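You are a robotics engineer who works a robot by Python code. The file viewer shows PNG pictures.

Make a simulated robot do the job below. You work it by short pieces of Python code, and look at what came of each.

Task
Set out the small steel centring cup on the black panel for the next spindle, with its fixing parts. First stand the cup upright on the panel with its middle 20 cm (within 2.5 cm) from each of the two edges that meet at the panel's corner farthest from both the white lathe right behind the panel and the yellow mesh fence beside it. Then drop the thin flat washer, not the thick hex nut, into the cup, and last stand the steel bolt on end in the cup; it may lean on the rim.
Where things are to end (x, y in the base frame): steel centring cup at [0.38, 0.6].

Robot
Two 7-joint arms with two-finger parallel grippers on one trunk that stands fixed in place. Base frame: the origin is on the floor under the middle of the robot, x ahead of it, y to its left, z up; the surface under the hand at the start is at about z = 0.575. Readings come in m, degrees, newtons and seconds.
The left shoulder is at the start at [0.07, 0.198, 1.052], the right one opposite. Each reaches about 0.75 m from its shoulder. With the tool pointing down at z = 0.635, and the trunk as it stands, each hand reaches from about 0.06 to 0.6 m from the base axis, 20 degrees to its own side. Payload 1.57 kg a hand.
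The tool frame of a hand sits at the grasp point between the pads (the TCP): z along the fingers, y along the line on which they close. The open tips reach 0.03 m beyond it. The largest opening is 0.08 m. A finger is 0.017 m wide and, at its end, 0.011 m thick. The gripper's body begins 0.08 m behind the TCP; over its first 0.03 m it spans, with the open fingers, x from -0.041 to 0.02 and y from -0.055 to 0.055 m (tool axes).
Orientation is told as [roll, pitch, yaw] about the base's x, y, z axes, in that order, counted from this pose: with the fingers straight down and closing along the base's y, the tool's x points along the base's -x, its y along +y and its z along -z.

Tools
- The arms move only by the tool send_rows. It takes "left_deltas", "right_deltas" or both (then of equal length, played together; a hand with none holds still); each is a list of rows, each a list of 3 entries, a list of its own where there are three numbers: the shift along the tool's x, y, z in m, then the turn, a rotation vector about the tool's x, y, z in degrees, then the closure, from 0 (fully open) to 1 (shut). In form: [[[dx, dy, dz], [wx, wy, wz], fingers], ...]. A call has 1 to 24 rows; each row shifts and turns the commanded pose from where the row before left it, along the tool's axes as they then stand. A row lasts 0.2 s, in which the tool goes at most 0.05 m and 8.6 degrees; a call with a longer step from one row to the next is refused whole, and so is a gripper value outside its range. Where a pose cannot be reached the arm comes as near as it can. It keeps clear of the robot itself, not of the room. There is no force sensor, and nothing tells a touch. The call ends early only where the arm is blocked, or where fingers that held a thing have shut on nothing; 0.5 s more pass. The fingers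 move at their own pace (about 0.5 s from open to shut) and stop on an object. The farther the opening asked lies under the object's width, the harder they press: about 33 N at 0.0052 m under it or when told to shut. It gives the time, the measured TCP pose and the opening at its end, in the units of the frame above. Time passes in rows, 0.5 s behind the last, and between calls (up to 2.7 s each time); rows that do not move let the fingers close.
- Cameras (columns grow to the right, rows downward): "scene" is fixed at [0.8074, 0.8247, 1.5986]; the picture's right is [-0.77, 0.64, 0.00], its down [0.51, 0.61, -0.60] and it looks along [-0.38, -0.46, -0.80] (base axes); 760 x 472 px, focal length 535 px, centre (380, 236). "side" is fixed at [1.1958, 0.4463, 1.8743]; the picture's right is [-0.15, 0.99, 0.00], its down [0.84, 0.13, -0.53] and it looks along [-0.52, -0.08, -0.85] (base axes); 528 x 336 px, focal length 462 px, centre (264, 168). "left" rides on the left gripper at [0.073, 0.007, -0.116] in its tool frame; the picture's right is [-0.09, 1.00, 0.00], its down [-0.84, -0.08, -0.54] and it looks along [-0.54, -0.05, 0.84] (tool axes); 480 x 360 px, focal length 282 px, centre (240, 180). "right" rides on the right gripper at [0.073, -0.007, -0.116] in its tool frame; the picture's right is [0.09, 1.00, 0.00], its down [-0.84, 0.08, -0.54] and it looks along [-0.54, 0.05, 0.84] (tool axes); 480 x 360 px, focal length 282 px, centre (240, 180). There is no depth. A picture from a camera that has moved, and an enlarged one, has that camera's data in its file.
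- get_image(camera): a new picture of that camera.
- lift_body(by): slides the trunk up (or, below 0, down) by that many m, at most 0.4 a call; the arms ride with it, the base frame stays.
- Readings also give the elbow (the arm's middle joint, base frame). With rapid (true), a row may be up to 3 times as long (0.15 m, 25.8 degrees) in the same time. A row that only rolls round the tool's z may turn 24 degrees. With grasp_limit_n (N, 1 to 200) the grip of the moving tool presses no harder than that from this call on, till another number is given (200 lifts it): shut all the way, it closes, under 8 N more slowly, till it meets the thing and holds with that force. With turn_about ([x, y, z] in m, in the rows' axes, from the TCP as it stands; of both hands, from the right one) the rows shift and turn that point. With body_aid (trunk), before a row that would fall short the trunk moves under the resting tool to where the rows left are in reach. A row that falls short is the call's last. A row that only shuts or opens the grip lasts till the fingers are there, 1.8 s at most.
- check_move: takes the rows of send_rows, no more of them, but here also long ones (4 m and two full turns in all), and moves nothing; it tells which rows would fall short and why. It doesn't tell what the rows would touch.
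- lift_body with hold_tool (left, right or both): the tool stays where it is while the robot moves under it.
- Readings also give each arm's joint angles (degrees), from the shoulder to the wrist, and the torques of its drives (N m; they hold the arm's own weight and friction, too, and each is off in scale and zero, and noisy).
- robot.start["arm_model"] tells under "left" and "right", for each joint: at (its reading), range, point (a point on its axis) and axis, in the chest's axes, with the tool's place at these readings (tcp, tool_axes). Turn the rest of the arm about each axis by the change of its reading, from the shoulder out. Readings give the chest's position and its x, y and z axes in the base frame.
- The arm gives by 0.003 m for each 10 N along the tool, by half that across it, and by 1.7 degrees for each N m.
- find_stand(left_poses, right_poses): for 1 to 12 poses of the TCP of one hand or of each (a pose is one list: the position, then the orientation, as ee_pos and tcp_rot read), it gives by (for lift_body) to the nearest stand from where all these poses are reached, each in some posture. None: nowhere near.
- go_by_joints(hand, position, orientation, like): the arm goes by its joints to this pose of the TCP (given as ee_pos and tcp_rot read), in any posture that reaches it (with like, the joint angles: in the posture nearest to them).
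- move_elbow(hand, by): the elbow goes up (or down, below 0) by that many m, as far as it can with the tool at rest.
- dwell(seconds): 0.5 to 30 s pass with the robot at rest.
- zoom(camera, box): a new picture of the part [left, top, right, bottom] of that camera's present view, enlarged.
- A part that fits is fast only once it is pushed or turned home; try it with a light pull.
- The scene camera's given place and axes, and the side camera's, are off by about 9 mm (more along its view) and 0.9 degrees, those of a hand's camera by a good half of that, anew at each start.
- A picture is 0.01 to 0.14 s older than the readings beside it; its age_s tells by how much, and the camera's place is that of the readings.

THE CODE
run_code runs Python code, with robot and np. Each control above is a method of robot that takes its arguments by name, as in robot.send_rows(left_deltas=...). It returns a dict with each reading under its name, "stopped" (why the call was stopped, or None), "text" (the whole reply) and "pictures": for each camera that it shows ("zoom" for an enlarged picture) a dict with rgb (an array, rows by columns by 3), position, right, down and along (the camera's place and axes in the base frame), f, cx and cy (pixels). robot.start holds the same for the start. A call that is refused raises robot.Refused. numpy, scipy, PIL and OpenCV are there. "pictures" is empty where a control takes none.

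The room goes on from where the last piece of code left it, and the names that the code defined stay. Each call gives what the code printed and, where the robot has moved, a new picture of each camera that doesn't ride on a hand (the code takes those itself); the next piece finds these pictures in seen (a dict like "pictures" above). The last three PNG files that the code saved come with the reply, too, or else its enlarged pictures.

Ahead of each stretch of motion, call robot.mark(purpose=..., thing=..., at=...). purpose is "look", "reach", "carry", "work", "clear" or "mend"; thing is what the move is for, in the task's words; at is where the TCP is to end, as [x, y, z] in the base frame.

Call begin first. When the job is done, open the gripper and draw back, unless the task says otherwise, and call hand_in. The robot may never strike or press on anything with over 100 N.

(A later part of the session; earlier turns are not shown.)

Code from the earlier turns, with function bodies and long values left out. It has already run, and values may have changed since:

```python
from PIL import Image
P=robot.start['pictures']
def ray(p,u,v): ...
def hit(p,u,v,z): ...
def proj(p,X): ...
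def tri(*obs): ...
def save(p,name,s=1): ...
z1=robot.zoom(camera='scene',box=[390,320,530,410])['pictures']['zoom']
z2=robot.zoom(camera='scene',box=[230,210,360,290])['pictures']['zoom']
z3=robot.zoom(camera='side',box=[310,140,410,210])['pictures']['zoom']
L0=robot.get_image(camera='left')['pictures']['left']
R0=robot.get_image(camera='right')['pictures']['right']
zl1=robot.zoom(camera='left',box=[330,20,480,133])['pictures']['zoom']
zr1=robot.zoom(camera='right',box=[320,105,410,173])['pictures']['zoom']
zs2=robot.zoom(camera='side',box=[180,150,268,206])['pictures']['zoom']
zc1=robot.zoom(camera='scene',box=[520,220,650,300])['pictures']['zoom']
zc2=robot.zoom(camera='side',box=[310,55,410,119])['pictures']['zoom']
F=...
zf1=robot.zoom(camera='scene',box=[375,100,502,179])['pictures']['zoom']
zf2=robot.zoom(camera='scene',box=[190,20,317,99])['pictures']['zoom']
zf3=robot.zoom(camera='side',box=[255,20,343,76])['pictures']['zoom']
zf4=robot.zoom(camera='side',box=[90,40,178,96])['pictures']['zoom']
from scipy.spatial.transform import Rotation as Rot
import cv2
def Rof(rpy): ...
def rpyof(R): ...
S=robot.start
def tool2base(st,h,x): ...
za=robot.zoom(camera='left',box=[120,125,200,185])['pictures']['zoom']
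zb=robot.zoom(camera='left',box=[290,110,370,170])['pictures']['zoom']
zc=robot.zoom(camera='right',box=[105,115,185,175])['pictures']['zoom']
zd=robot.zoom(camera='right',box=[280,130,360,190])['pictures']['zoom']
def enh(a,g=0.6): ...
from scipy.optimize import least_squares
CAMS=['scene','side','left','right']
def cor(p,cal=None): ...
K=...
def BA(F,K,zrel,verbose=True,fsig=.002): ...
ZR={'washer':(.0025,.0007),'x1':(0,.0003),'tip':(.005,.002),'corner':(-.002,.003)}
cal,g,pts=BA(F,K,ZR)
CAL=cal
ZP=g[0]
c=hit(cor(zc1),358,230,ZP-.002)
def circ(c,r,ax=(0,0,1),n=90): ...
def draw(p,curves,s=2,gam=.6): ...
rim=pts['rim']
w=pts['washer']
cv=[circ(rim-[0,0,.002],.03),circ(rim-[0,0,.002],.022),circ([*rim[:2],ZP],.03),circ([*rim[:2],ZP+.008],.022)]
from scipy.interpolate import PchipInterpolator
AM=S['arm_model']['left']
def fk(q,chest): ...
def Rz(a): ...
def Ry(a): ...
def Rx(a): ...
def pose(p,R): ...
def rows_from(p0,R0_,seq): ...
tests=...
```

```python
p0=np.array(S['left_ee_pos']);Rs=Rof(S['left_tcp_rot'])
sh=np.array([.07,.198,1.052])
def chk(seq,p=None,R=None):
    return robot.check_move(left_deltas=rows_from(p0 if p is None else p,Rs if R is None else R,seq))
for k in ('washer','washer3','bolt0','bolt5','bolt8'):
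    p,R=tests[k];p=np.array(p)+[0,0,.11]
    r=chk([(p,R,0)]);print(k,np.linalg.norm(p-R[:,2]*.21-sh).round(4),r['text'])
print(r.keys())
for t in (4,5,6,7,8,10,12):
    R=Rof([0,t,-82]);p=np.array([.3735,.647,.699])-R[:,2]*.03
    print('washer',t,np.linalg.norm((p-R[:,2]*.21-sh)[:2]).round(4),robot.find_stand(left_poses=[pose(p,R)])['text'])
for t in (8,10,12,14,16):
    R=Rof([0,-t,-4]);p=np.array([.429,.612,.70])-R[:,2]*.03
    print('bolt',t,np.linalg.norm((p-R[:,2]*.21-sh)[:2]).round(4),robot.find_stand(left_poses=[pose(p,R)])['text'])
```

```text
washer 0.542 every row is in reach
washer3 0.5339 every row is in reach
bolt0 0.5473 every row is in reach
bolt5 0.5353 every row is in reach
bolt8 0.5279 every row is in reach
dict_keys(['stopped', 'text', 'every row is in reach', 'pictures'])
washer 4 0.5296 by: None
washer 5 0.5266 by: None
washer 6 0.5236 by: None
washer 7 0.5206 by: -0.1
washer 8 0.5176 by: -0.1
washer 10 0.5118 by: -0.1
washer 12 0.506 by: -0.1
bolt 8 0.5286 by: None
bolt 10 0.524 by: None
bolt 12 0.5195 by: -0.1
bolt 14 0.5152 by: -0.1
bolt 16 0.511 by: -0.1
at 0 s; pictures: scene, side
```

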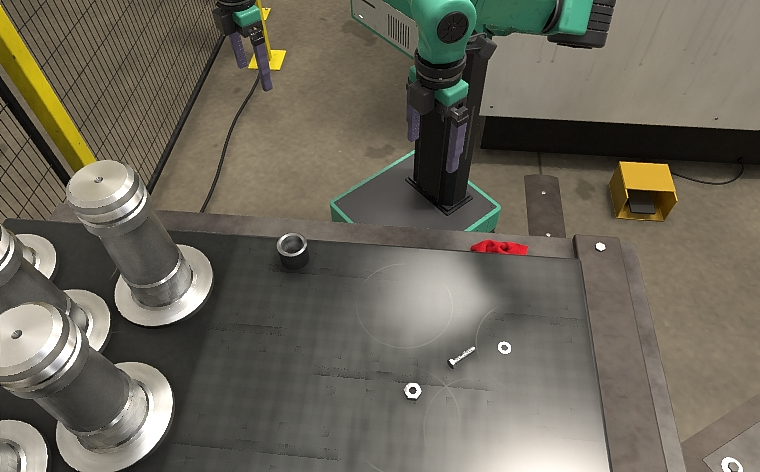

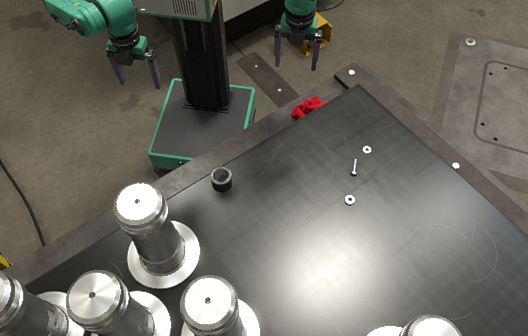

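```python
ST=S
def cur(): return np.array(ST['left_ee_pos']),Rof(ST['left_tcp_rot'])
def path(wps,g0,g1=None,vmax=.04,wmax=7.5,start=None,blend=.0,nmin=2,gspan=(0,1)):
    p,R=start or cur()
    Ps=np.array([p]+[w[0] for w in wps]);RR=Rot.from_matrix([R]+[w[1] for w in wps])
    d=[max(np.linalg.norm(Ps[i+1]-Ps[i])/vmax,np.degrees((RR[i].inv()*RR[i+1]).magnitude())/wmax,1e-3) for i in range(len(wps))]
    s=np.concatenate([[0],np.cumsum(d)])
    fp=PchipInterpolator(s,Ps);Q=RR.as_quat()
    for i in range(1,len(Q)):
        if Q[i]@Q[i-1]<0: Q[i]*=-1
    fq=PchipInterpolator(s,Q)
    n=max(nmin,int(np.ceil(s[-1]+1)))
    while True:
        w=np.minimum(1,np.minimum(np.arange(n)+.8,n-np.arange(n)-.2)/2.2);u=np.cumsum(w)/w.sum()
        gg=[g0 if g1 is None else g0+(g1-g0)*np.clip((t-gspan[0])/(gspan[1]-gspan[0]),0,1) for t in u]
        seq=[(fp(t*s[-1]),Rot.from_quat(fq(t*s[-1])).as_matrix(),g_) for t,g_ in zip(u,gg)]
        rows=rows_from(p,R,seq)
        if max(np.linalg.norm(r[0]) for r in rows)<min(.0495,vmax*1.25) and max(np.linalg.norm(r[1]) for r in rows)<8.5: return rows,seq
        n+=1
def show(r):
    print('stopped',r['stopped'],{k:r[k] for k in ('time_s','left_ee_pos','left_tcp_rot','left_opening','left_joint angles','left_joint torques','left_elbow','chest position')})
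def send(rows,**kw):
    global ST
    ST=robot.send_rows(left_deltas=rows,**kw);show(ST);return ST
def pic(cam,box=None):
    p=robot.get_image(camera=cam)['pictures'][cam] if box is None else robot.zoom(camera=cam,box=[int(b) for b in box])['pictures']['zoom']
    p['cam']=cam;return p
def zoomat(full,X,w):
    u,v=proj(cor(full),X);H,W=full['rgb'].shape[:2];h=w*H/W
    l=np.clip(u-w/2,0,W-w);t=np.clip(v-h/2,0,H-h)
    return pic(full['cam'],[l,t,l+w,t+h])
robot.mark(purpose='reach',thing='steel centring cup',at=[.557,.231,.748])
ST=robot.lift_body(by=-.10);show(ST)
rows,seq=path([([.557,.231,.805],Rof([0,0,-40]))],0)
r=robot.check_move(left_deltas=rows);print(len(rows),r['text'])
if 'every row' in r['text']:
    send(rows)
    L1=pic('left');Image.fromarray(draw(L1,[circ(rim,.03),circ([*rim[:2],ZP],.03)],gam=.8)).save('a.png')
```

```text
stopped None {'time_s': 1.8, 'left_ee_pos': [0.3576, 0.4054, 0.9354], 'left_tcp_rot': [-0.1, 0.1, 0.1], 'left_opening': 0.0801, 'left_joint angles': [11.9, 109.7, 14.4, 107.8, 117.9, -107.9, 22.7], 'left_joint torques': [5.24, 7.86, 5.54, -2.54, -0.75, -0.06, -0.03], 'left_elbow': [0.079, 0.4324, 1.0453], 'chest position': [0.0004, 0.0022, 0.9518]}
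9 every row is in reach
stopped None {'time_s': 4.6, 'left_ee_pos': [0.5558, 0.2293, 0.8034], 'left_tcp_rot': [0.2, 0.2, -40.2], 'left_opening': 0.0801, 'left_joint angles': [-61.4, 146.3, 57.6, 76.2, 116.4, -81.7, -6.4], 'left_joint torques': [13.65, 0.67, 4.86, -2.73, -0.7, -0.03, 0.01], 'left_elbow': [0.2706, 0.3171, 1.0439], 'chest position': [0.003, 0.0015, 0.9507]}
at 5 s; pictures: scene, side, a.png
```

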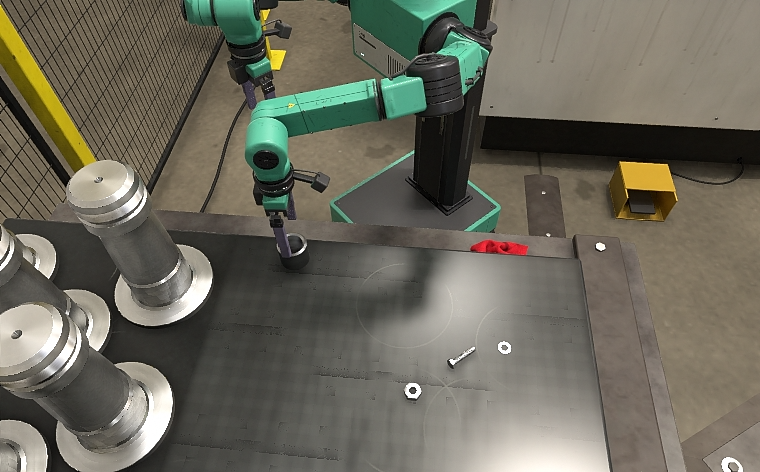

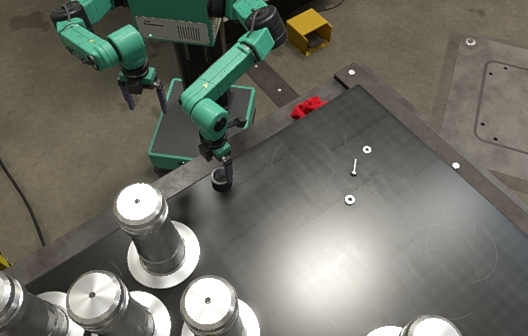

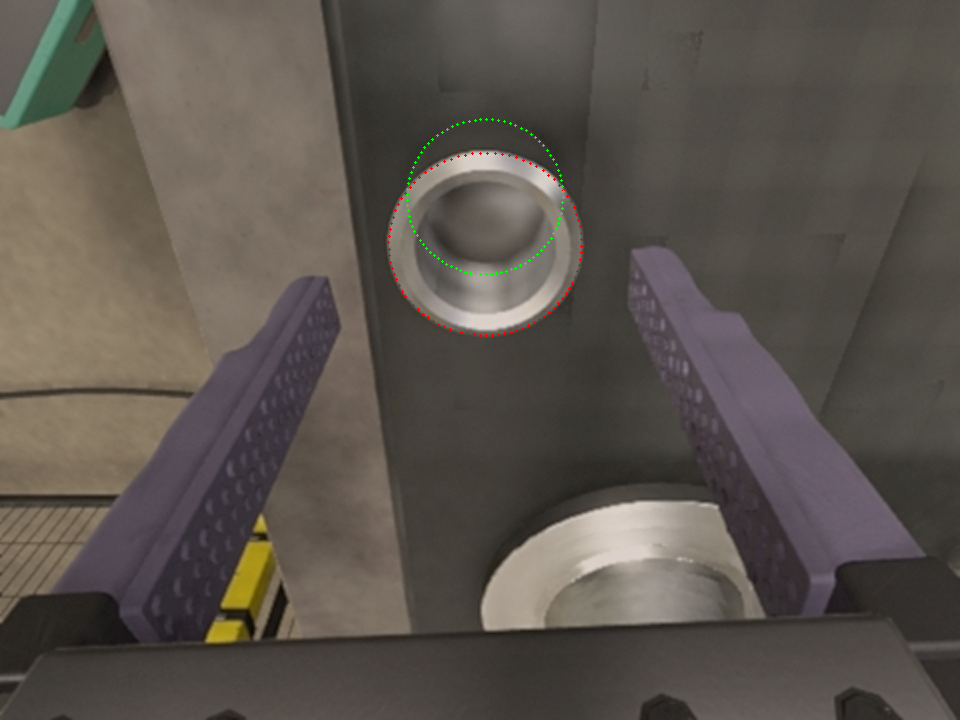

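```python
S1=ST
zl2=zoomat(L1,rim-[0,0,.01],160)
for k in ('scene','side'): seen[k]['cam']=k
zf5=zoomat(P['scene'],rim+[0,0,.02],127)
save(zl2,'a.png',2);Image.fromarray(enh(zf5['rgb'])).save('b.png')
rows,seq=path([([.557,.231,.747],Rof([0,0,-40]))],0,vmax=.025)
rows.append([[0,0,0],[0,0,0],1])
r=robot.check_move(left_deltas=rows);print(len(rows),r['text'])
if 'every row' in r['text']:
    send(rows);S2=ST
    L2=pic('left');Image.fromarray(draw(L2,[circ(rim,.03),circ([*rim[:2],ZP],.03)],gam=.8)).save('c.png')
    zl3=zoomat(L2,rim-[0,0,.01],240)
```

```text
5 every row is in reach
stopped None {'time_s': 6.8, 'left_ee_pos': [0.5581, 0.2324, 0.7473], 'left_tcp_rot': [-0.1, -0.1, -39.7], 'left_opening': 0.059, 'left_joint angles': [-66.7, 145.9, 55.2, 77.5, 114.1, -74.5, -5.5], 'left_joint torques': [12.94, 0.81, 4.67, -3.22, -0.79, -0.3, 0.12], 'left_elbow': [0.2823, 0.3175, 1.0234], 'chest position': [0.0032, 0.0013, 0.9507]}
at 7 s; pictures: scene, side, a.png, b.png, c.png
```

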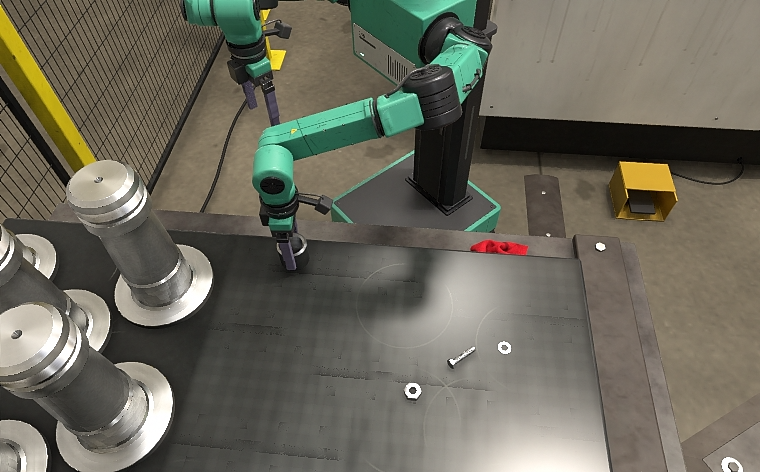

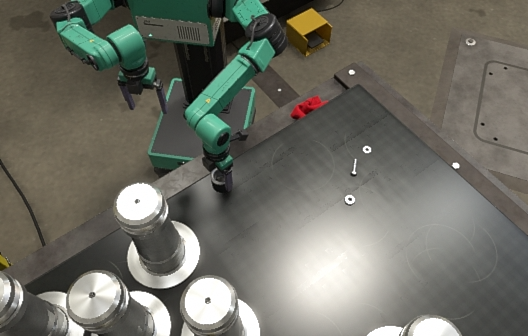

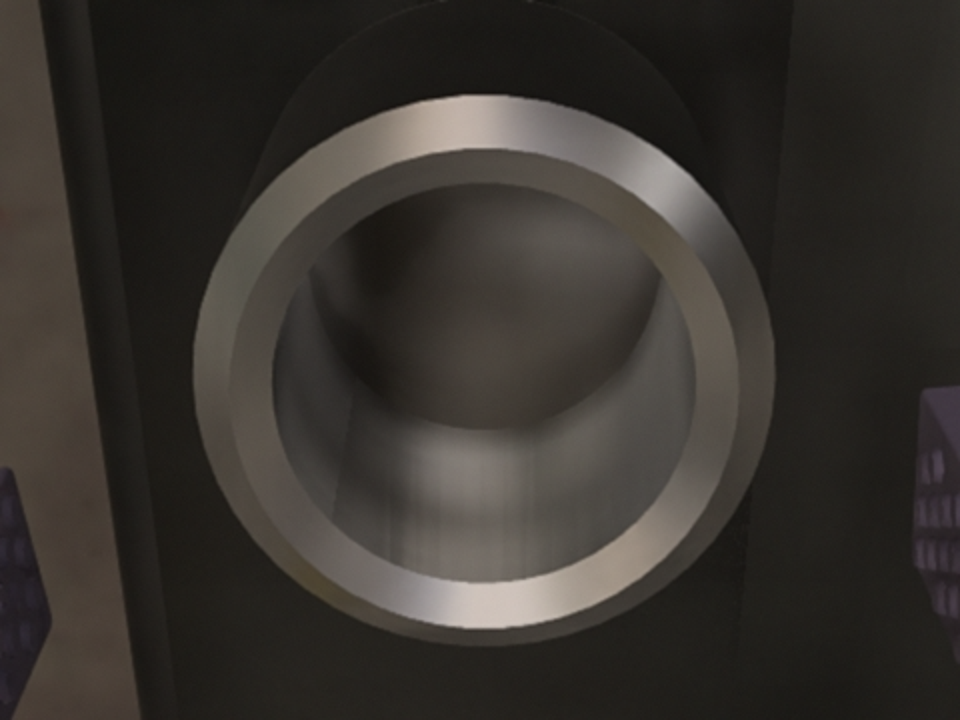

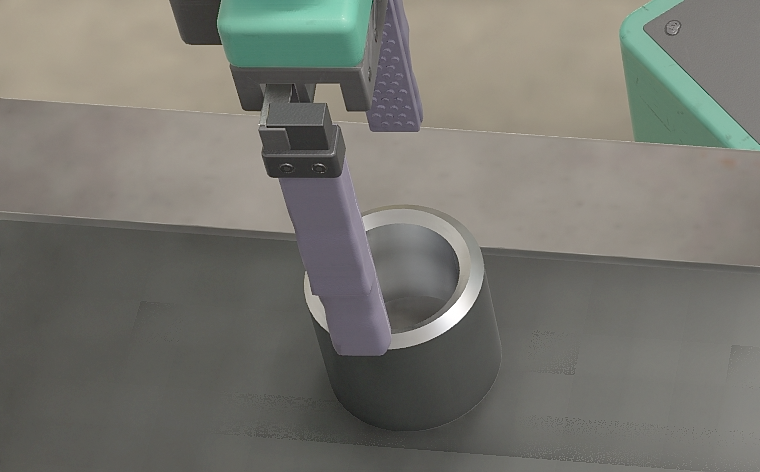

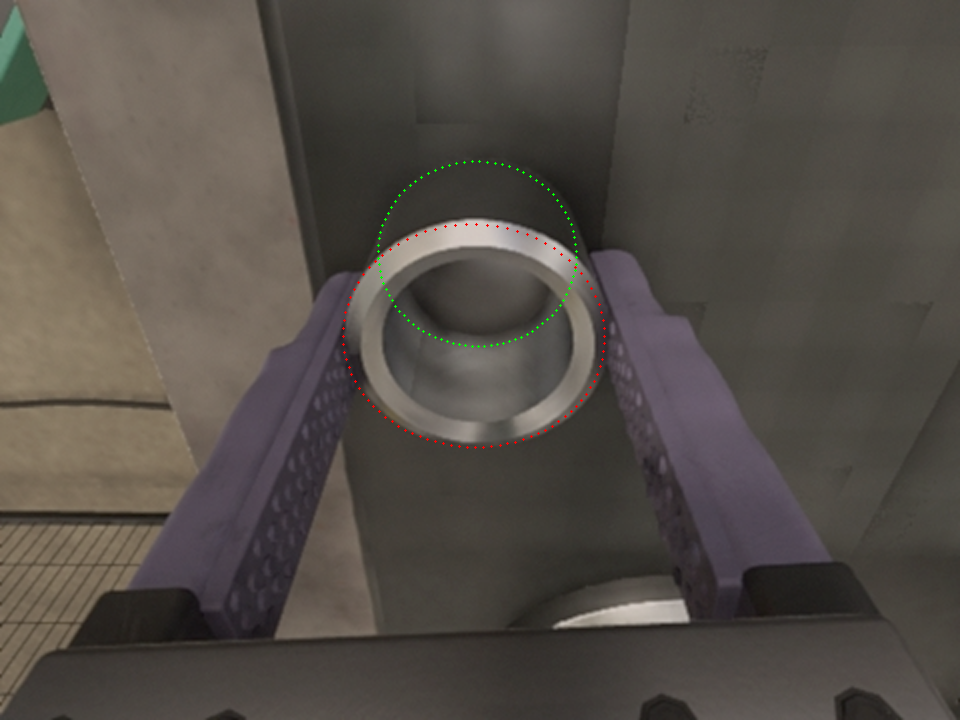

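```python
robot.mark(purpose='carry',thing='steel centring cup',at=[.378,.599,.747])
rows,seq=path([([.550,.250,.785],Rof([0,0,-42])),([.47,.43,.805],Rof([0,0,-62])),([.384,.586,.787],Rof([0,0,-81])),([.378,.599,.772],Rof([0,0,-82]))],1)
r=robot.check_move(left_deltas=rows);print(len(rows),r['text'])
if 'every row' in r['text']:
    send(rows);S3=ST
    L3=pic('left');pc=cur()[0]
    Image.fromarray(draw(L3,[circ(pts['washer'],.012),circ([*pc[:2],ZP],.03),np.array([pts['tip'],pts['head']])],gam=.8)).save('a.png')
    zl4=zoomat(L3,pts['washer'],80);zl5=zoomat(L3,(pts['tip']+pts['head'])/2,140)
    zf6=zoomat(P['scene'],pc-[0,0,.04],127);zs6=zoomat(P['side'],pc-[0,0,.04],88)
    Image.fromarray(np.hstack([zl4['rgb'],zl5['rgb']])).save('b.png')
    Image.fromarray(np.hstack([zf6['rgb'],np.pad(zs6['rgb'],((0,136),(0,0),(0,0)))])).save('c.png')
```

```text
13 every row is in reach
stopped None {'time_s': 10.4, 'left_ee_pos': [0.3793, 0.6004, 0.7732], 'left_tcp_rot': [0.1, -0.1, -82.1], 'left_opening': 0.059, 'left_joint angles': [-39.3, 98.5, 37.6, 70.2, 97.0, -90.0, -96.6], 'left_joint torques': [9.06, 11.13, 7.14, -0.8, -1.02, -0.02, 0.01], 'left_elbow': [0.1213, 0.444, 0.9779], 'chest position': [0.0029, 0.0017, 0.9528]}
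at 10 s; pictures: scene, side, a.png, b.png, c.png
```

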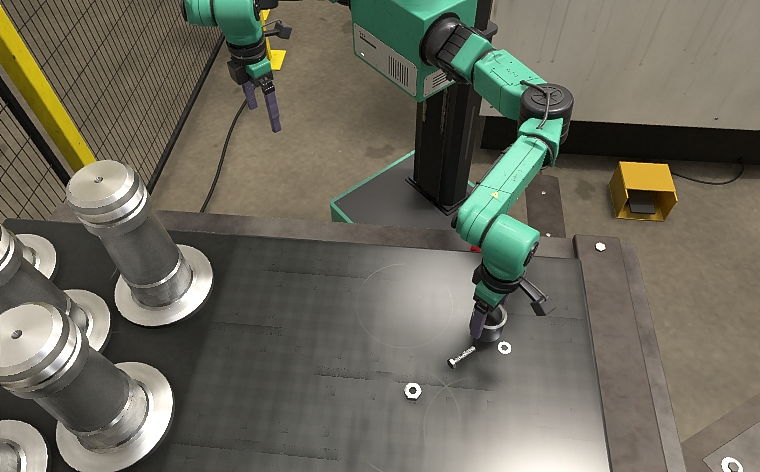

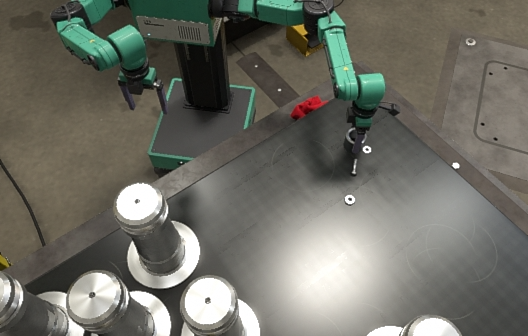

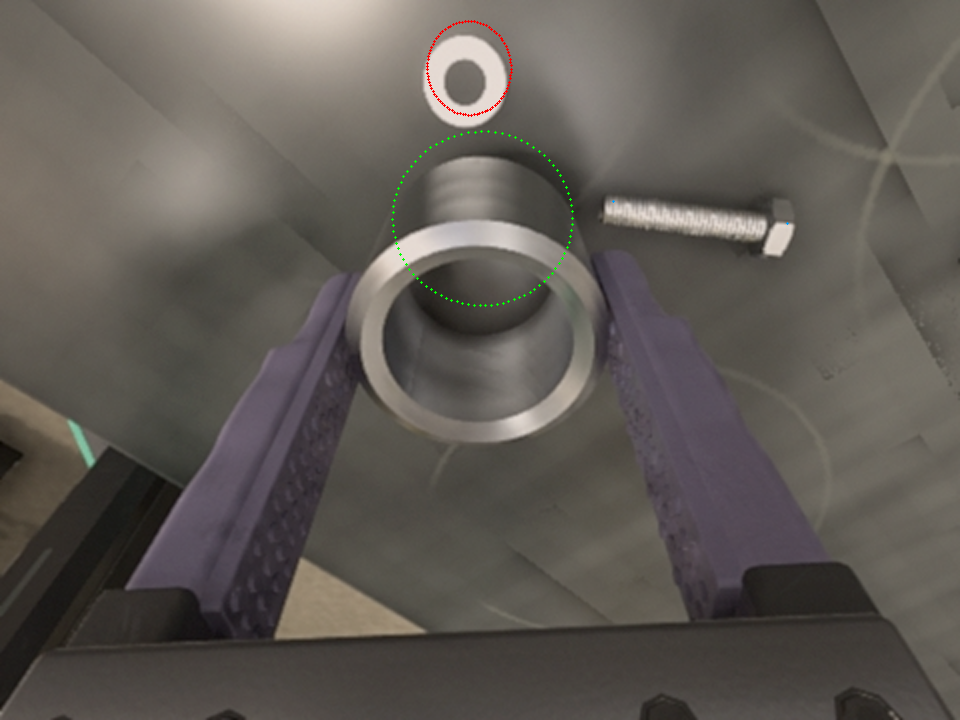

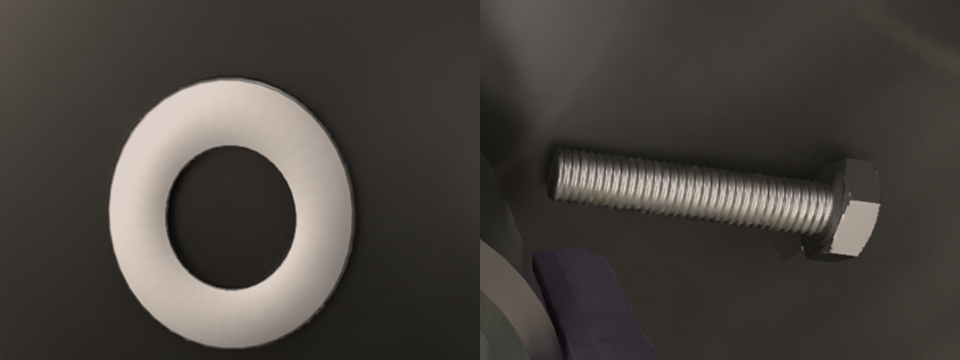

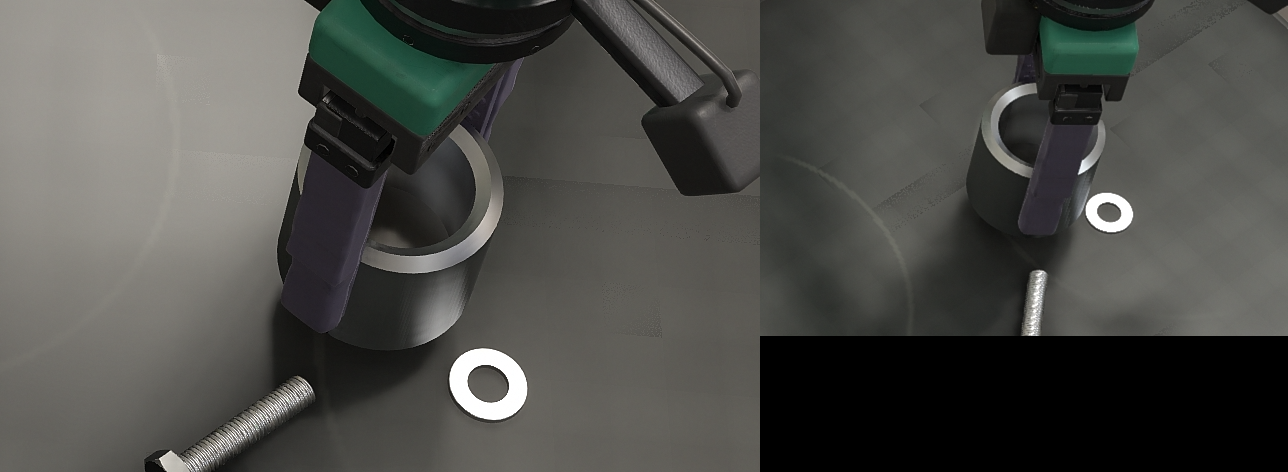

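```python
from scipy.ndimage import map_coordinates,gaussian_filter
def snap(p,c,r,w=6,n=120,thr=2.5):
    G=gaussian_filter(enh(p['rgb']).astype(float).mean(2),.8)
    uv=proj(cor(p),circ(c,r,n=n));uv2=proj(cor(p),circ(c,r*1.01,n=n))
    t=np.roll(uv,-1,0)-np.roll(uv,1,0);nn=np.c_[t[:,1],-t[:,0]];nn/=np.linalg.norm(nn,axis=1)[:,None]
    s=np.arange(-w,w+.01,.25);out=[]
    for a,b in zip(uv,nn):
        q=a+s[:,None]*b
        if q.min()<1 or q[:,0].max()>G.shape[1]-1 or q[:,1].max()>G.shape[0]-1: continue
        pr=np.abs(np.gradient(map_coordinates(G,[q[:,1]-.5,q[:,0]-.5],order=3),.25));i=pr.argmax()
        if pr[i]>thr and 0<i<len(s)-1: out.append(q[i])
    return np.array(out)
def fitc(p,c,r,w=6,fixr=False):
    c=np.array(c,float)
    for ww in (w,max(2.5,w/2),2):
        e=snap(p,c,r,ww);X=np.array([hit(cor(p),*q,c[2]) for q in e])
        o=least_squares(lambda x:np.linalg.norm(X[:,:2]-x[:2],axis=1)-(r if fixr else x[2]),[c[0],c[1],r],loss='cauchy',f_scale=.0002,x_scale=.001)
        c[:2]=o.x[:2];r=o.x[2]
    return c,r,proj(cor(p),c),len(e),np.median(np.abs(o.fun))
ims=[];OB={'ridge':[],'ridge2':[],'washer':[]}
for nm,p,uv,z,r,w in (('ridge',z2,(361,198),.75,.026,4),('ridge',zs2,(245,147),.75,.026,3),('ridge',zr1,(265,234),.75,.026,4),('ridge',zl2,(242,196),.75,.026,6),
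   ('ridge2',zf6,(400,171),.776,.026,4),('ridge2',zs6,(283,130),.776,.026,3),('ridge2',L3,(239,174),.776,.026,3),
   ('washer',z1,(614,145.5),.70,.012,3),('washer',zf6,(488,383.5),.70,.012,3),('washer',zs6,(349.5,212),.70,.012,3),('washer',zl1,(263.5,82.5),.70,.012,3),('washer',zl4,(231,218),.70,.012,6)):
    c,r,q,n,e=fitc(p,hit(cor(p),*uv,z),r,w);print(nm,p['cam'],c,round(r,5),q,n,round(e,5));OB[nm].append((p,*q))
    a=draw(p,[circ(c,r)]);R_=int(2*1.5*r*p['f']/np.linalg.norm(c-p['position']));a=np.pad(a,((500,500),(500,500),(0,0)));u,v=(q*2+500).astype(int)
    ims.append(cv2.resize(a[v-R_:v+R_,u-R_:u+R_],(330,330)))
Image.fromarray(np.vstack([np.hstack(ims[i:i+4]) for i in (0,4,8)])).save('a.png')
```

```text
ridge scene [0.5569 0.2302 0.75  ] 0.02609 [360.4092 196.9084] 113 3e-05
ridge side [0.5564 0.2305 0.75  ] 0.02614 [244.1646 146.8017] 117 1e-05
ridge right [0.5584 0.2312 0.75  ] 0.02611 [264.0134 236.6968] 118 3e-05
ridge left [0.5571 0.2309 0.75  ] 0.02609 [242.0196 204.1791] 116 3e-05
ridge2 scene [0.3798 0.6006 0.776 ] 0.02512 [402.2282 171.8767] 41 0.00015
ridge2 side [0.381  0.6014 0.776 ] 0.02607 [284.4203 126.0029] 82 7e-05
ridge2 left [0.3785 0.5994 0.776 ] 0.02569 [238.7923 177.7446] 115 4e-05
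washer scene [0.374  0.6471 0.7   ] 0.01189 [613.8887 145.4083] 120 2e-05
washer scene [0.374 0.647 0.7  ] 0.01188 [488.2842 383.9347] 120 3e-05
washer side [0.3736 0.6474 0.7   ] 0.0121 [349.3632 212.3586] 120 6e-05
washer left [0.3735 0.6475 0.7   ] 0.01211 [263.1982  83.0644] 120 9e-05
washer left [0.3723 0.6439 0.7   ] 0.01175 [230.5287 219.3297] 114 2e-05
at 10 s; pictures: a.png
```

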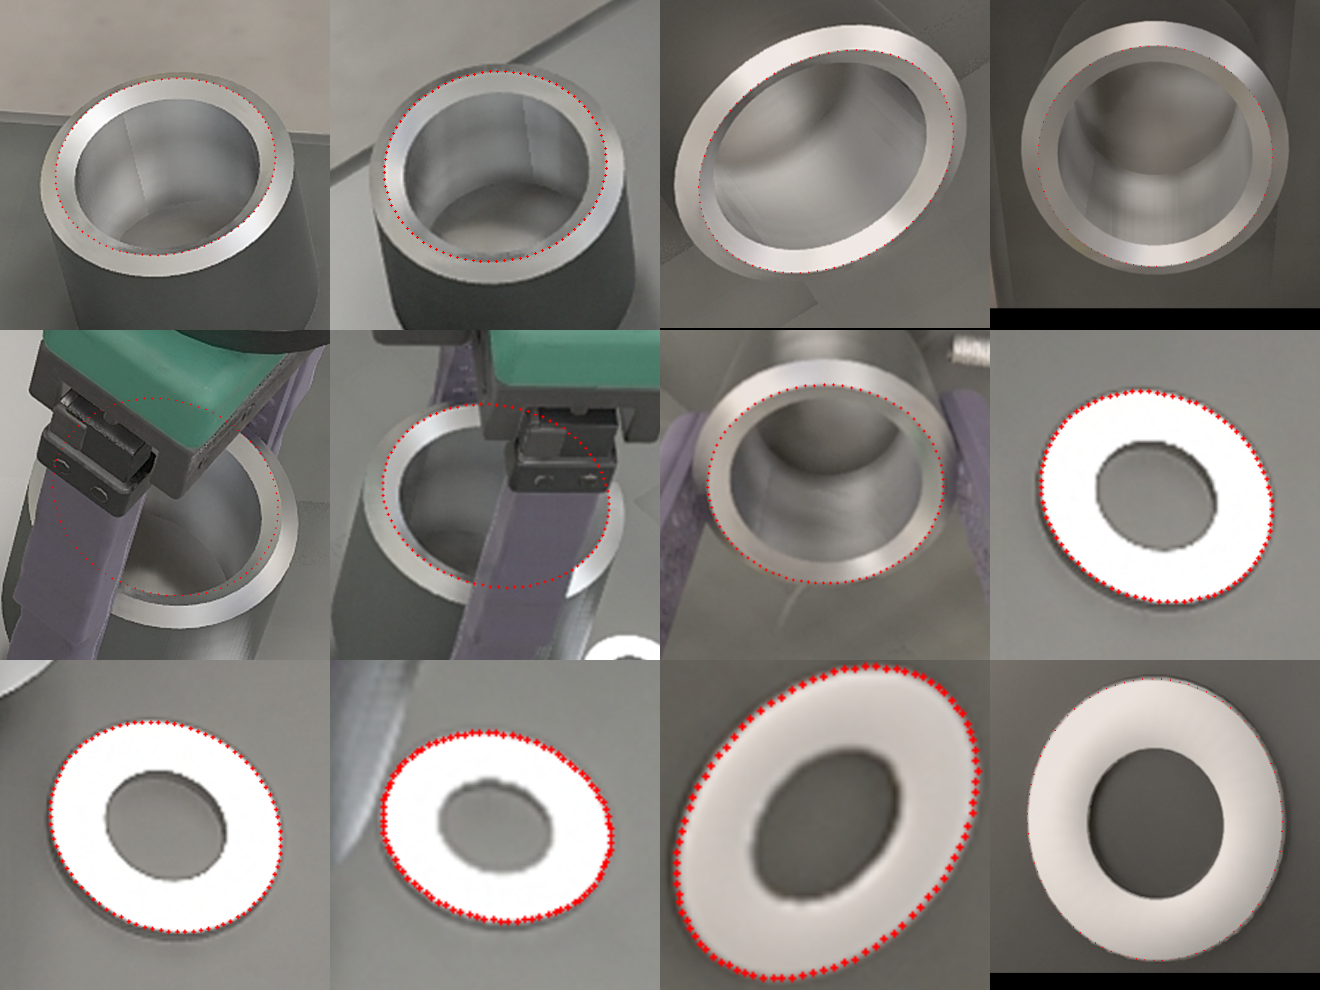

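```python
CIR=[] # (name, pic, u, v, ratio r/height, radius key)
def addc(nm,p,c,r,key,w=4):
    c,r,q,n,e=fitc(p,c,r,w);print(nm,p['cam'],c,round(r,5),n,round(e,5))
    CIR.append((nm,p,q[0],q[1],r/np.linalg.norm(cor(p)['position']-c),key));return c,r
for p in (z2,zs2,zr1,zl2): addc('ridge',p,hit(cor(p),*[o[1:] for o in OB['ridge'] if o[0] is p][0],.75),.0261,0,3)
addc('ridge_g',zl3,hit(cor(L2),238.8,177.5,.749),.026,0,5)
for p in (zs6,L3): addc('ridge2',p,hit(cor(p),*[o[1:] for o in OB['ridge2'] if o[0] is p][0],.775),.026,0,3)
for p,u,v in OB['washer']: addc('washer',p,hit(cor(p),u,v,.70),.0119,1,3)
F2={k:list(v) for k,v in F.items() if k not in('rim','washer')}
F2['x1'].append((L3,444,78));F2['tip'].append((zl5,77,174))
def BA2(F,K,zrel,extra=None,verbose=True):
    F={k:list(v) for k,v in F.items()}
    for nm,p,u,v,_,_ in CIR: F.setdefault(nm,[]).append((p,u,v))
    names=list(F)
    keys=sorted({tuple(p['position']) for n in names for p,u,v in F[n] if p['cam'] in('left','right')})
    x0=np.concatenate([np.concatenate([CAL[c] for c in CAMS]),[ZP,0,0,0,.0261,.0119]]+[tri(*[(cor(p),u,v) for p,u,v in F[n]])[0] if len(F[n])>1 else hit(cor(F[n][0][0]),*F[n][0][1:],.75) for n in names]+[np.zeros(6*len(keys))])
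    n0=34+3*len(names)
    def un(x): return {c:x[7*i:7*i+7] for i,c in enumerate(CAMS)},x[28:34],{n:x[34+3*i:37+3*i] for i,n in enumerate(names)}
    def res(x,pr=False):
        cal,g,pts=un(x);r=[];nz={k:x[n0+6*i:n0+6*i+6] for i,k in enumerate(keys)}
        def cc(p):
            k=tuple(p['position'])
            return cor(p,{p['cam']:cal[p['cam']]+np.r_[nz[k],0]}) if k in nz else cor(p,cal)
        for k in keys: r+=list(nz[k][:3]/.0005)+list(nz[k][3:]/np.radians(.12))
        for c in CAMS:
            s=1 if c in('scene','side') else .55
            r+=list(cal[c][:3]/(s*np.array([.005,.005,.012])))+list(cal[c][3:6]/(s*np.radians(.6)))+[cal[c][6]/.005]
        r+=[(g[1]-.0005)/.0007,g[2]/.0005,g[3]/.001]
        for p,u,v,st,h,sx,sy in K:
            X=tool2base(st,h,[sx*(.0085+g[2]),sy*(st[h+'_opening']/2+g[1]),.03+g[3]])
            e=proj(cor(p,cal),X)-[u,v];d=np.linalg.norm(X-p['position'])
            r+=list(e/((.0003 if p['cam']==h else .0012)*p['f']/d))
        for n in names:
            for p,u,v in F[n]:
                e=proj(cc(p),pts[n])-[u,v];d=np.linalg.norm(pts[n]-p['position'])
                sg=np.hypot(.4,.0001*p['f']/d) if any(c[0]==n for c in CIR) else np.hypot(.8,.0005*p['f']/d);r+=list(e/sg)
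                if pr: print(p['cam'],(e*d/p['f']*1000).round(1),end='; ')
            if pr: print(n,pts[n])
            if n in zrel: r.append((pts[n][2]-g[0]-zrel[n][0])/zrel[n][1])
        for nm,p,u,v,ra,key in CIR:
            d=np.linalg.norm(cc(p)['position']-pts[nm]);r.append((ra*d-g[4+key])/np.hypot(.00003,.35*d/p['f']))
        if extra: r+=extra(pts,g)
        return np.array(r)
    o=least_squares(res,x0,x_scale=.001,loss='soft_l1',f_scale=2,max_nfev=25)
    cal,g,pts=un(o.x)
    if verbose:
        res(o.x,True)
        for c in CAMS: print(c,(cal[c][:3]*1000).round(1),np.degrees(cal[c][3:6]).round(2),cal[c][6].round(4))
        for i,k in enumerate(keys): print(np.array(k),(o.x[n0+6*i:n0+6*i+3]*1000).round(1),np.degrees(o.x[n0+6*i+3:n0+6*i+6]).round(2))
    cov=np.linalg.inv(o.jac.T@o.jac);print('g',g,np.sqrt(np.diag(cov))[28:34],'cost',o.cost)
    return cal,g,pts
ZR={'washer':(.0022,.0005),'x1':(0,.0003),'tip':(.005,.001),'corner':(-.002,.003)}
ex=lambda pts,g:[(pts['ridge'][2]-pts['ridge_g'][2])/.0002]+list((pts['ridge'][:2]-pts['ridge_g'][:2])/.001)
cal,g,pts=BA2(F2,K,ZR,ex)
```

```text
ridge scene [0.5569 0.2302 0.75  ] 0.0261 113 4e-05
ridge side [0.5564 0.2305 0.75  ] 0.02614 117 2e-05
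ridge right [0.5584 0.2312 0.75  ] 0.02611 118 2e-05
ridge left [0.5571 0.2309 0.75  ] 0.02609 116 3e-05
ridge_g left [0.5579 0.2313 0.749 ] 0.02647 115 0.0
ridge2 side [0.3802 0.6016 0.775 ] 0.0261 82 5e-05
ridge2 left [0.3785 0.5987 0.775 ] 0.02594 115 3e-05
washer scene [0.374  0.6471 0.7   ] 0.01189 120 3e-05
washer scene [0.374 0.647 0.7  ] 0.01189 120 3e-05
washer side [0.3736 0.6474 0.7   ] 0.0121 120 6e-05
washer left [0.3735 0.6475 0.7   ] 0.01211 120 0.0001
washer left [0.3723 0.6439 0.7   ] 0.01175 114 2e-05
scene [-0.  0.]; side [-0. -0.]; nut [0.558  0.6007 0.7096]
scene [-0.1  0. ]; side [0.3 1.1]; left [ 0.3 -1.3]; left [0.2 0.5]; tip [0.4184 0.611  0.7041]
scene [-0.   0.1]; side [-0.1 -0.1]; head [0.4737 0.6073 0.707 ]
scene [-0.3  0.4]; side [ 0.1 -1. ]; corner [0.1023 0.6086 0.6949]
scene [-0.  0.]; side [-0. -0.]; hex [-0.0276  0.5927  0.6086]
scene [-0.1  0.2]; side [-0.1 -0.3]; sp1 [0.795  0.1228 1.0119]
scene [-0.   0.1]; side [-0.1 -0.2]; sp2 [0.9755 0.312  1.0103]
scene [-0.  0.]; side [-0.1 -0.2]; left [ 1.7 -0.4]; left [0.2 0.3]; x1 [0.505  0.6295 0.6984]
scene [-0.  0.]; side [0.1 0. ]; right [ 0. -0.]; left [-0.  0.]; ridge [0.5565 0.231  0.7518]
left [-0.  0.]; ridge_g [0.5567 0.2322 0.7518]
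side [-0.1 -0.1]; left [ 0.1 -0.1]; ridge2 [0.379  0.5995 0.7755]
scene [ 0. -0.]; scene [ 0. -0.]; side [-0.   0.1]; left [-0.1  0.1]; left [-0. -0.]; washer [0.3725 0.645  0.7008]
scene [  6.9   4.6 -16.2] [ 0.05 -0.85  0.17] -0.0014
side [2.2 5.1 4.8] [-0.04  0.09 -0.1 ] -0.0012
left [2.4 0.9 6.5] [-0.33 -0.67 -0.13] 0.0042
right [ 1.9 -0.2  6.6] [ 0.16  0.43 -0.16] -0.0011
[0.2851 0.4117 1.1502] [-0.1 -0.   0.2] [-0.04 -0.09 -0.03]
[0.3747 0.6717 0.8871] [ 0.3 -0.3 -0.3] [0.06 0.02 0.  ]
[0.3881 0.0187 1.1304] [ 0.1 -0.1 -0.1] [ 0.03  0.06 -0.01]
[0.5042 0.2812 0.9193] [-0.2  0.3  0. ] [-0.04 -0.03 -0.01]
[0.5052 0.2841 0.8636] [-0.2  0.1  0.1] [-0.01 -0.03 -0.  ]
g [ 0.6985  0.001  -0.     -0.0003  0.026   0.0118] [0.0016 0.0003 0.0001 0.001  0.0001 0.0001] cost 23.122137328746483
at 10 s; pictures: none, as the robot has not moved
```

```python
CAL=cal;ZP=g[0]
zl6=zoomat(L3,pts['ridge2']-[0,0,.013],240)
for p,st in ((zl3,S2),(L2,S2),(zl6,S3),(L3,S3)):
    t=np.array(st['left_ee_pos']);c,r,q,n,e=fitc(p,t+[-.0005,-.0005,.004],.026,6 if p['f']>300 else 3);print(Rof(st['left_tcp_rot']).T@(c-t),r,n,e)
# panel edges
e1p=pic('scene',[170,200,297,279]);e2p=pic('scene',[545,390,672,469]);e3p=pic('side',[440,190,528,246]);e4p=pic('side',[10,240,98,296])
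Image.fromarray(np.vstack([np.hstack([enh(e1p['rgb']),enh(e2p['rgb'])]),np.pad(np.hstack([enh(e3p['rgb']),enh(e4p['rgb'])]),((0,0),(0,464),(0,0)))])).save('a.png')
Image.fromarray(np.hstack([zl3['rgb'],zl6['rgb']])).save('b.png')
```

```text
[ 0.0008 -0.0008 -0.004 ] 0.026026002019049168 116 5.314773934257146e-05
[ 0.0007 -0.0008 -0.004 ] 0.026066490278576757 113 9.664231382889438e-05
[-0.0002 -0.0008 -0.004 ] 0.02546377798307325 117 5.783090601805749e-05
[-0.0003 -0.0008 -0.004 ] 0.02551122968067564 115 8.931810709151763e-05
at 10 s; pictures: a.png, b.png
```

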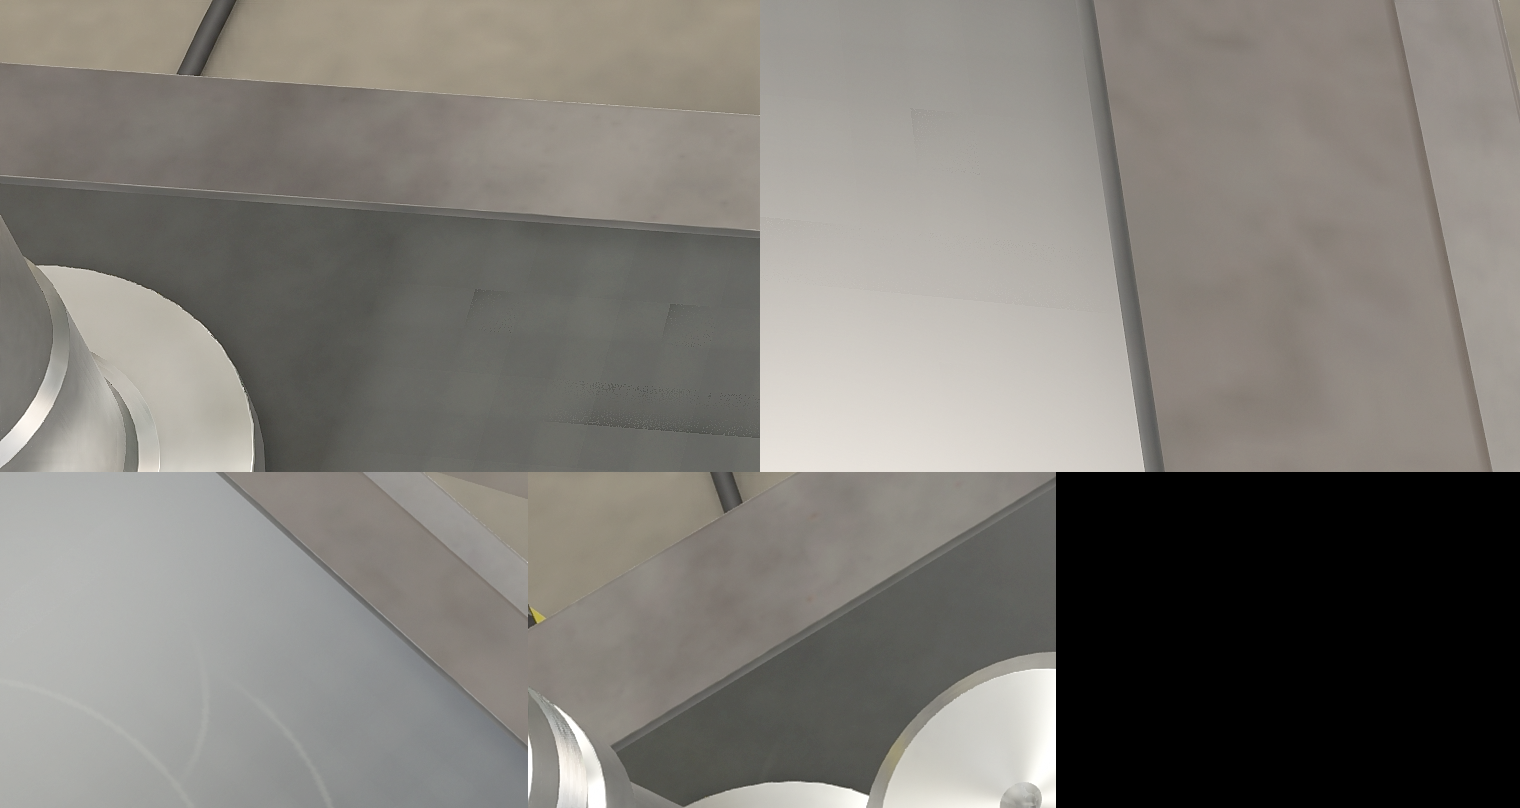

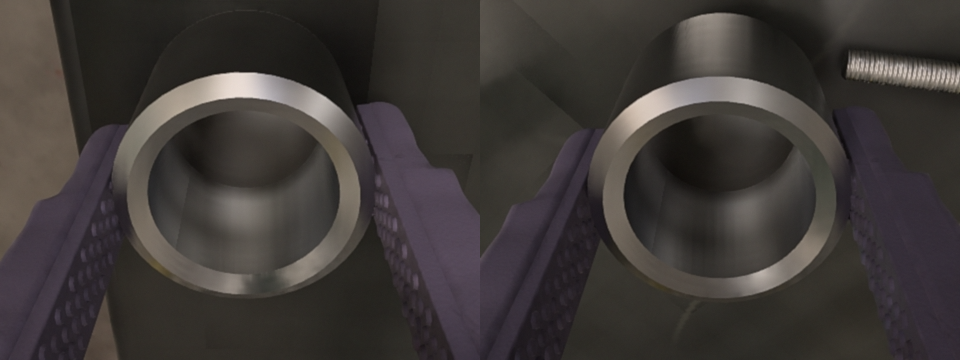

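```python
r=robot.get_image(camera='left');print(r['text']);print(r['pictures']['left']['position'])
zz=ZP-.003
A=[hit(cor(zc1),0,206,zz),hit(cor(zc1),335,229,zz),hit(cor(e1p),0,176,zz),hit(cor(e1p),759,231,zz),hit(cor(zc2),0,304,zz),hit(cor(e4p),88,277,zz),hit(cor(e4p),527,6,zz)]
B=[hit(cor(zc1),361,255,zz),hit(cor(zc1),392,470,zz),hit(cor(e2p),334,0,zz),hit(cor(e2p),405,471,zz),hit(cor(e3p),228,0,zz),hit(cor(e3p),527,275,zz),hit(cor(zc2),463,335,zz)]
def line(A):
    A=np.array(A)[:,:2];m=A.mean(0);n=np.linalg.svd(A-m)[2][1]
    if n@(np.array([.4,.6])-m)<0:n=-n
    print(n,(A-m)@n);return n,n@m
n1,d1=line(A);n2,d2=line(B)
print('corner',np.linalg.solve([n1,n2],[d1,d2]),'target',np.linalg.solve([n1,n2],[d1+.2,d2+.2]))
for c in ([.38,.6],[.378,.599],[.377,.598],[.376,.597]):
    c=np.array(c);print(c,n1@c-d1,n2@c-d2,np.linalg.norm(c-pts['washer'][:2]),np.linalg.norm(c-pts['tip'][:2]))
```

```text
taken
[0.3747 0.6717 0.8871]
[0.7054 0.7088] [ 0.0004 -0.     -0.0007 -0.0004  0.0002  0.0013 -0.0008]
[ 0.7049 -0.7093] [-0.0002  0.0002 -0.0004 -0.0006 -0.0013  0.0012  0.0011]
corner [0.1022 0.6085] target [0.3858 0.6084]
[0.38 0.6 ] 0.18993818169623278 0.20191283594364773 0.045652865509180976 0.03990136903707892
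[0.378 0.599] 0.1878185324589391 0.2012123386719726 0.046359154284355504 0.04210149835873694
[0.377 0.598] 0.18640432281814412 0.20121674272583737 0.047246103520266806 0.04335020407651372
[0.376 0.597] 0.18499011317734904 0.2012211467797021 0.04815825380695253 0.04460879087018661
at 10 s; pictures: none, as the robot has not moved
```

```python
p,R=cur()
rows,seq=path([(p+[-.001,-.0008,-.025],R)],1,vmax=.008)
send(rows)
L4=pic('left');print(L4['position'])
robot.mark(purpose='clear',thing='steel centring cup',at=[.378,.599,.747])
send([[[0,0,0],[0,0,0],.06]]);S4=ST
L5=pic('left');print(L5['position']);save(L5,'a.png',2)
zl7=zoomat(L5,pts['washer'],100);zl8=zoomat(L5,[.378,.599,.74],240);zl9=zoomat(L5,(pts['tip']+pts['head'])/2,160)
Image.fromarray(np.hstack([zl7['rgb'],zl8['rgb'],zl9['rgb']])).save('b.png')
zf7=zoomat(P['scene'],[.385,.615,.72],127);zs7=zoomat(P['side'],[.385,.615,.72],88)
Image.fromarray(enh(np.hstack([zf7['rgb'],np.pad(zs7['rgb'],((0,136),(0,0),(0,0)))]),.7)).save('c.png')
```

```text
stopped None {'time_s': 11.9, 'left_ee_pos': [0.3781, 0.5978, 0.7486], 'left_tcp_rot': [0.1, 0.0, -82.1], 'left_opening': 0.059, 'left_joint angles': [-41.4, 97.6, 36.0, 71.4, 97.2, -86.2, -96.3], 'left_joint torques': [8.46, 9.9, 6.27, -1.24, -0.92, -0.04, -0.04], 'left_elbow': [0.1199, 0.4465, 0.9719], 'chest position': [0.0027, 0.0012, 0.9528]}
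[0.3742 0.6711 0.8654]
stopped None {'time_s': 12.4, 'left_ee_pos': [0.378, 0.5974, 0.7483], 'left_tcp_rot': [0.0, 0.0, -82.1], 'left_opening': 0.075, 'left_joint angles': [-41.8, 98.0, 35.9, 70.9, 97.7, -86.0, -96.4], 'left_joint torques': [7.22, 8.94, 5.7, -0.97, -0.75, 0.15, -0.02], 'left_elbow': [0.1221, 0.445, 0.9731], 'chest position': [0.0025, 0.0018, 0.9527]}
[0.3744 0.6709 0.865 ]
at 12 s; pictures: scene, side, a.png, b.png, c.png
```

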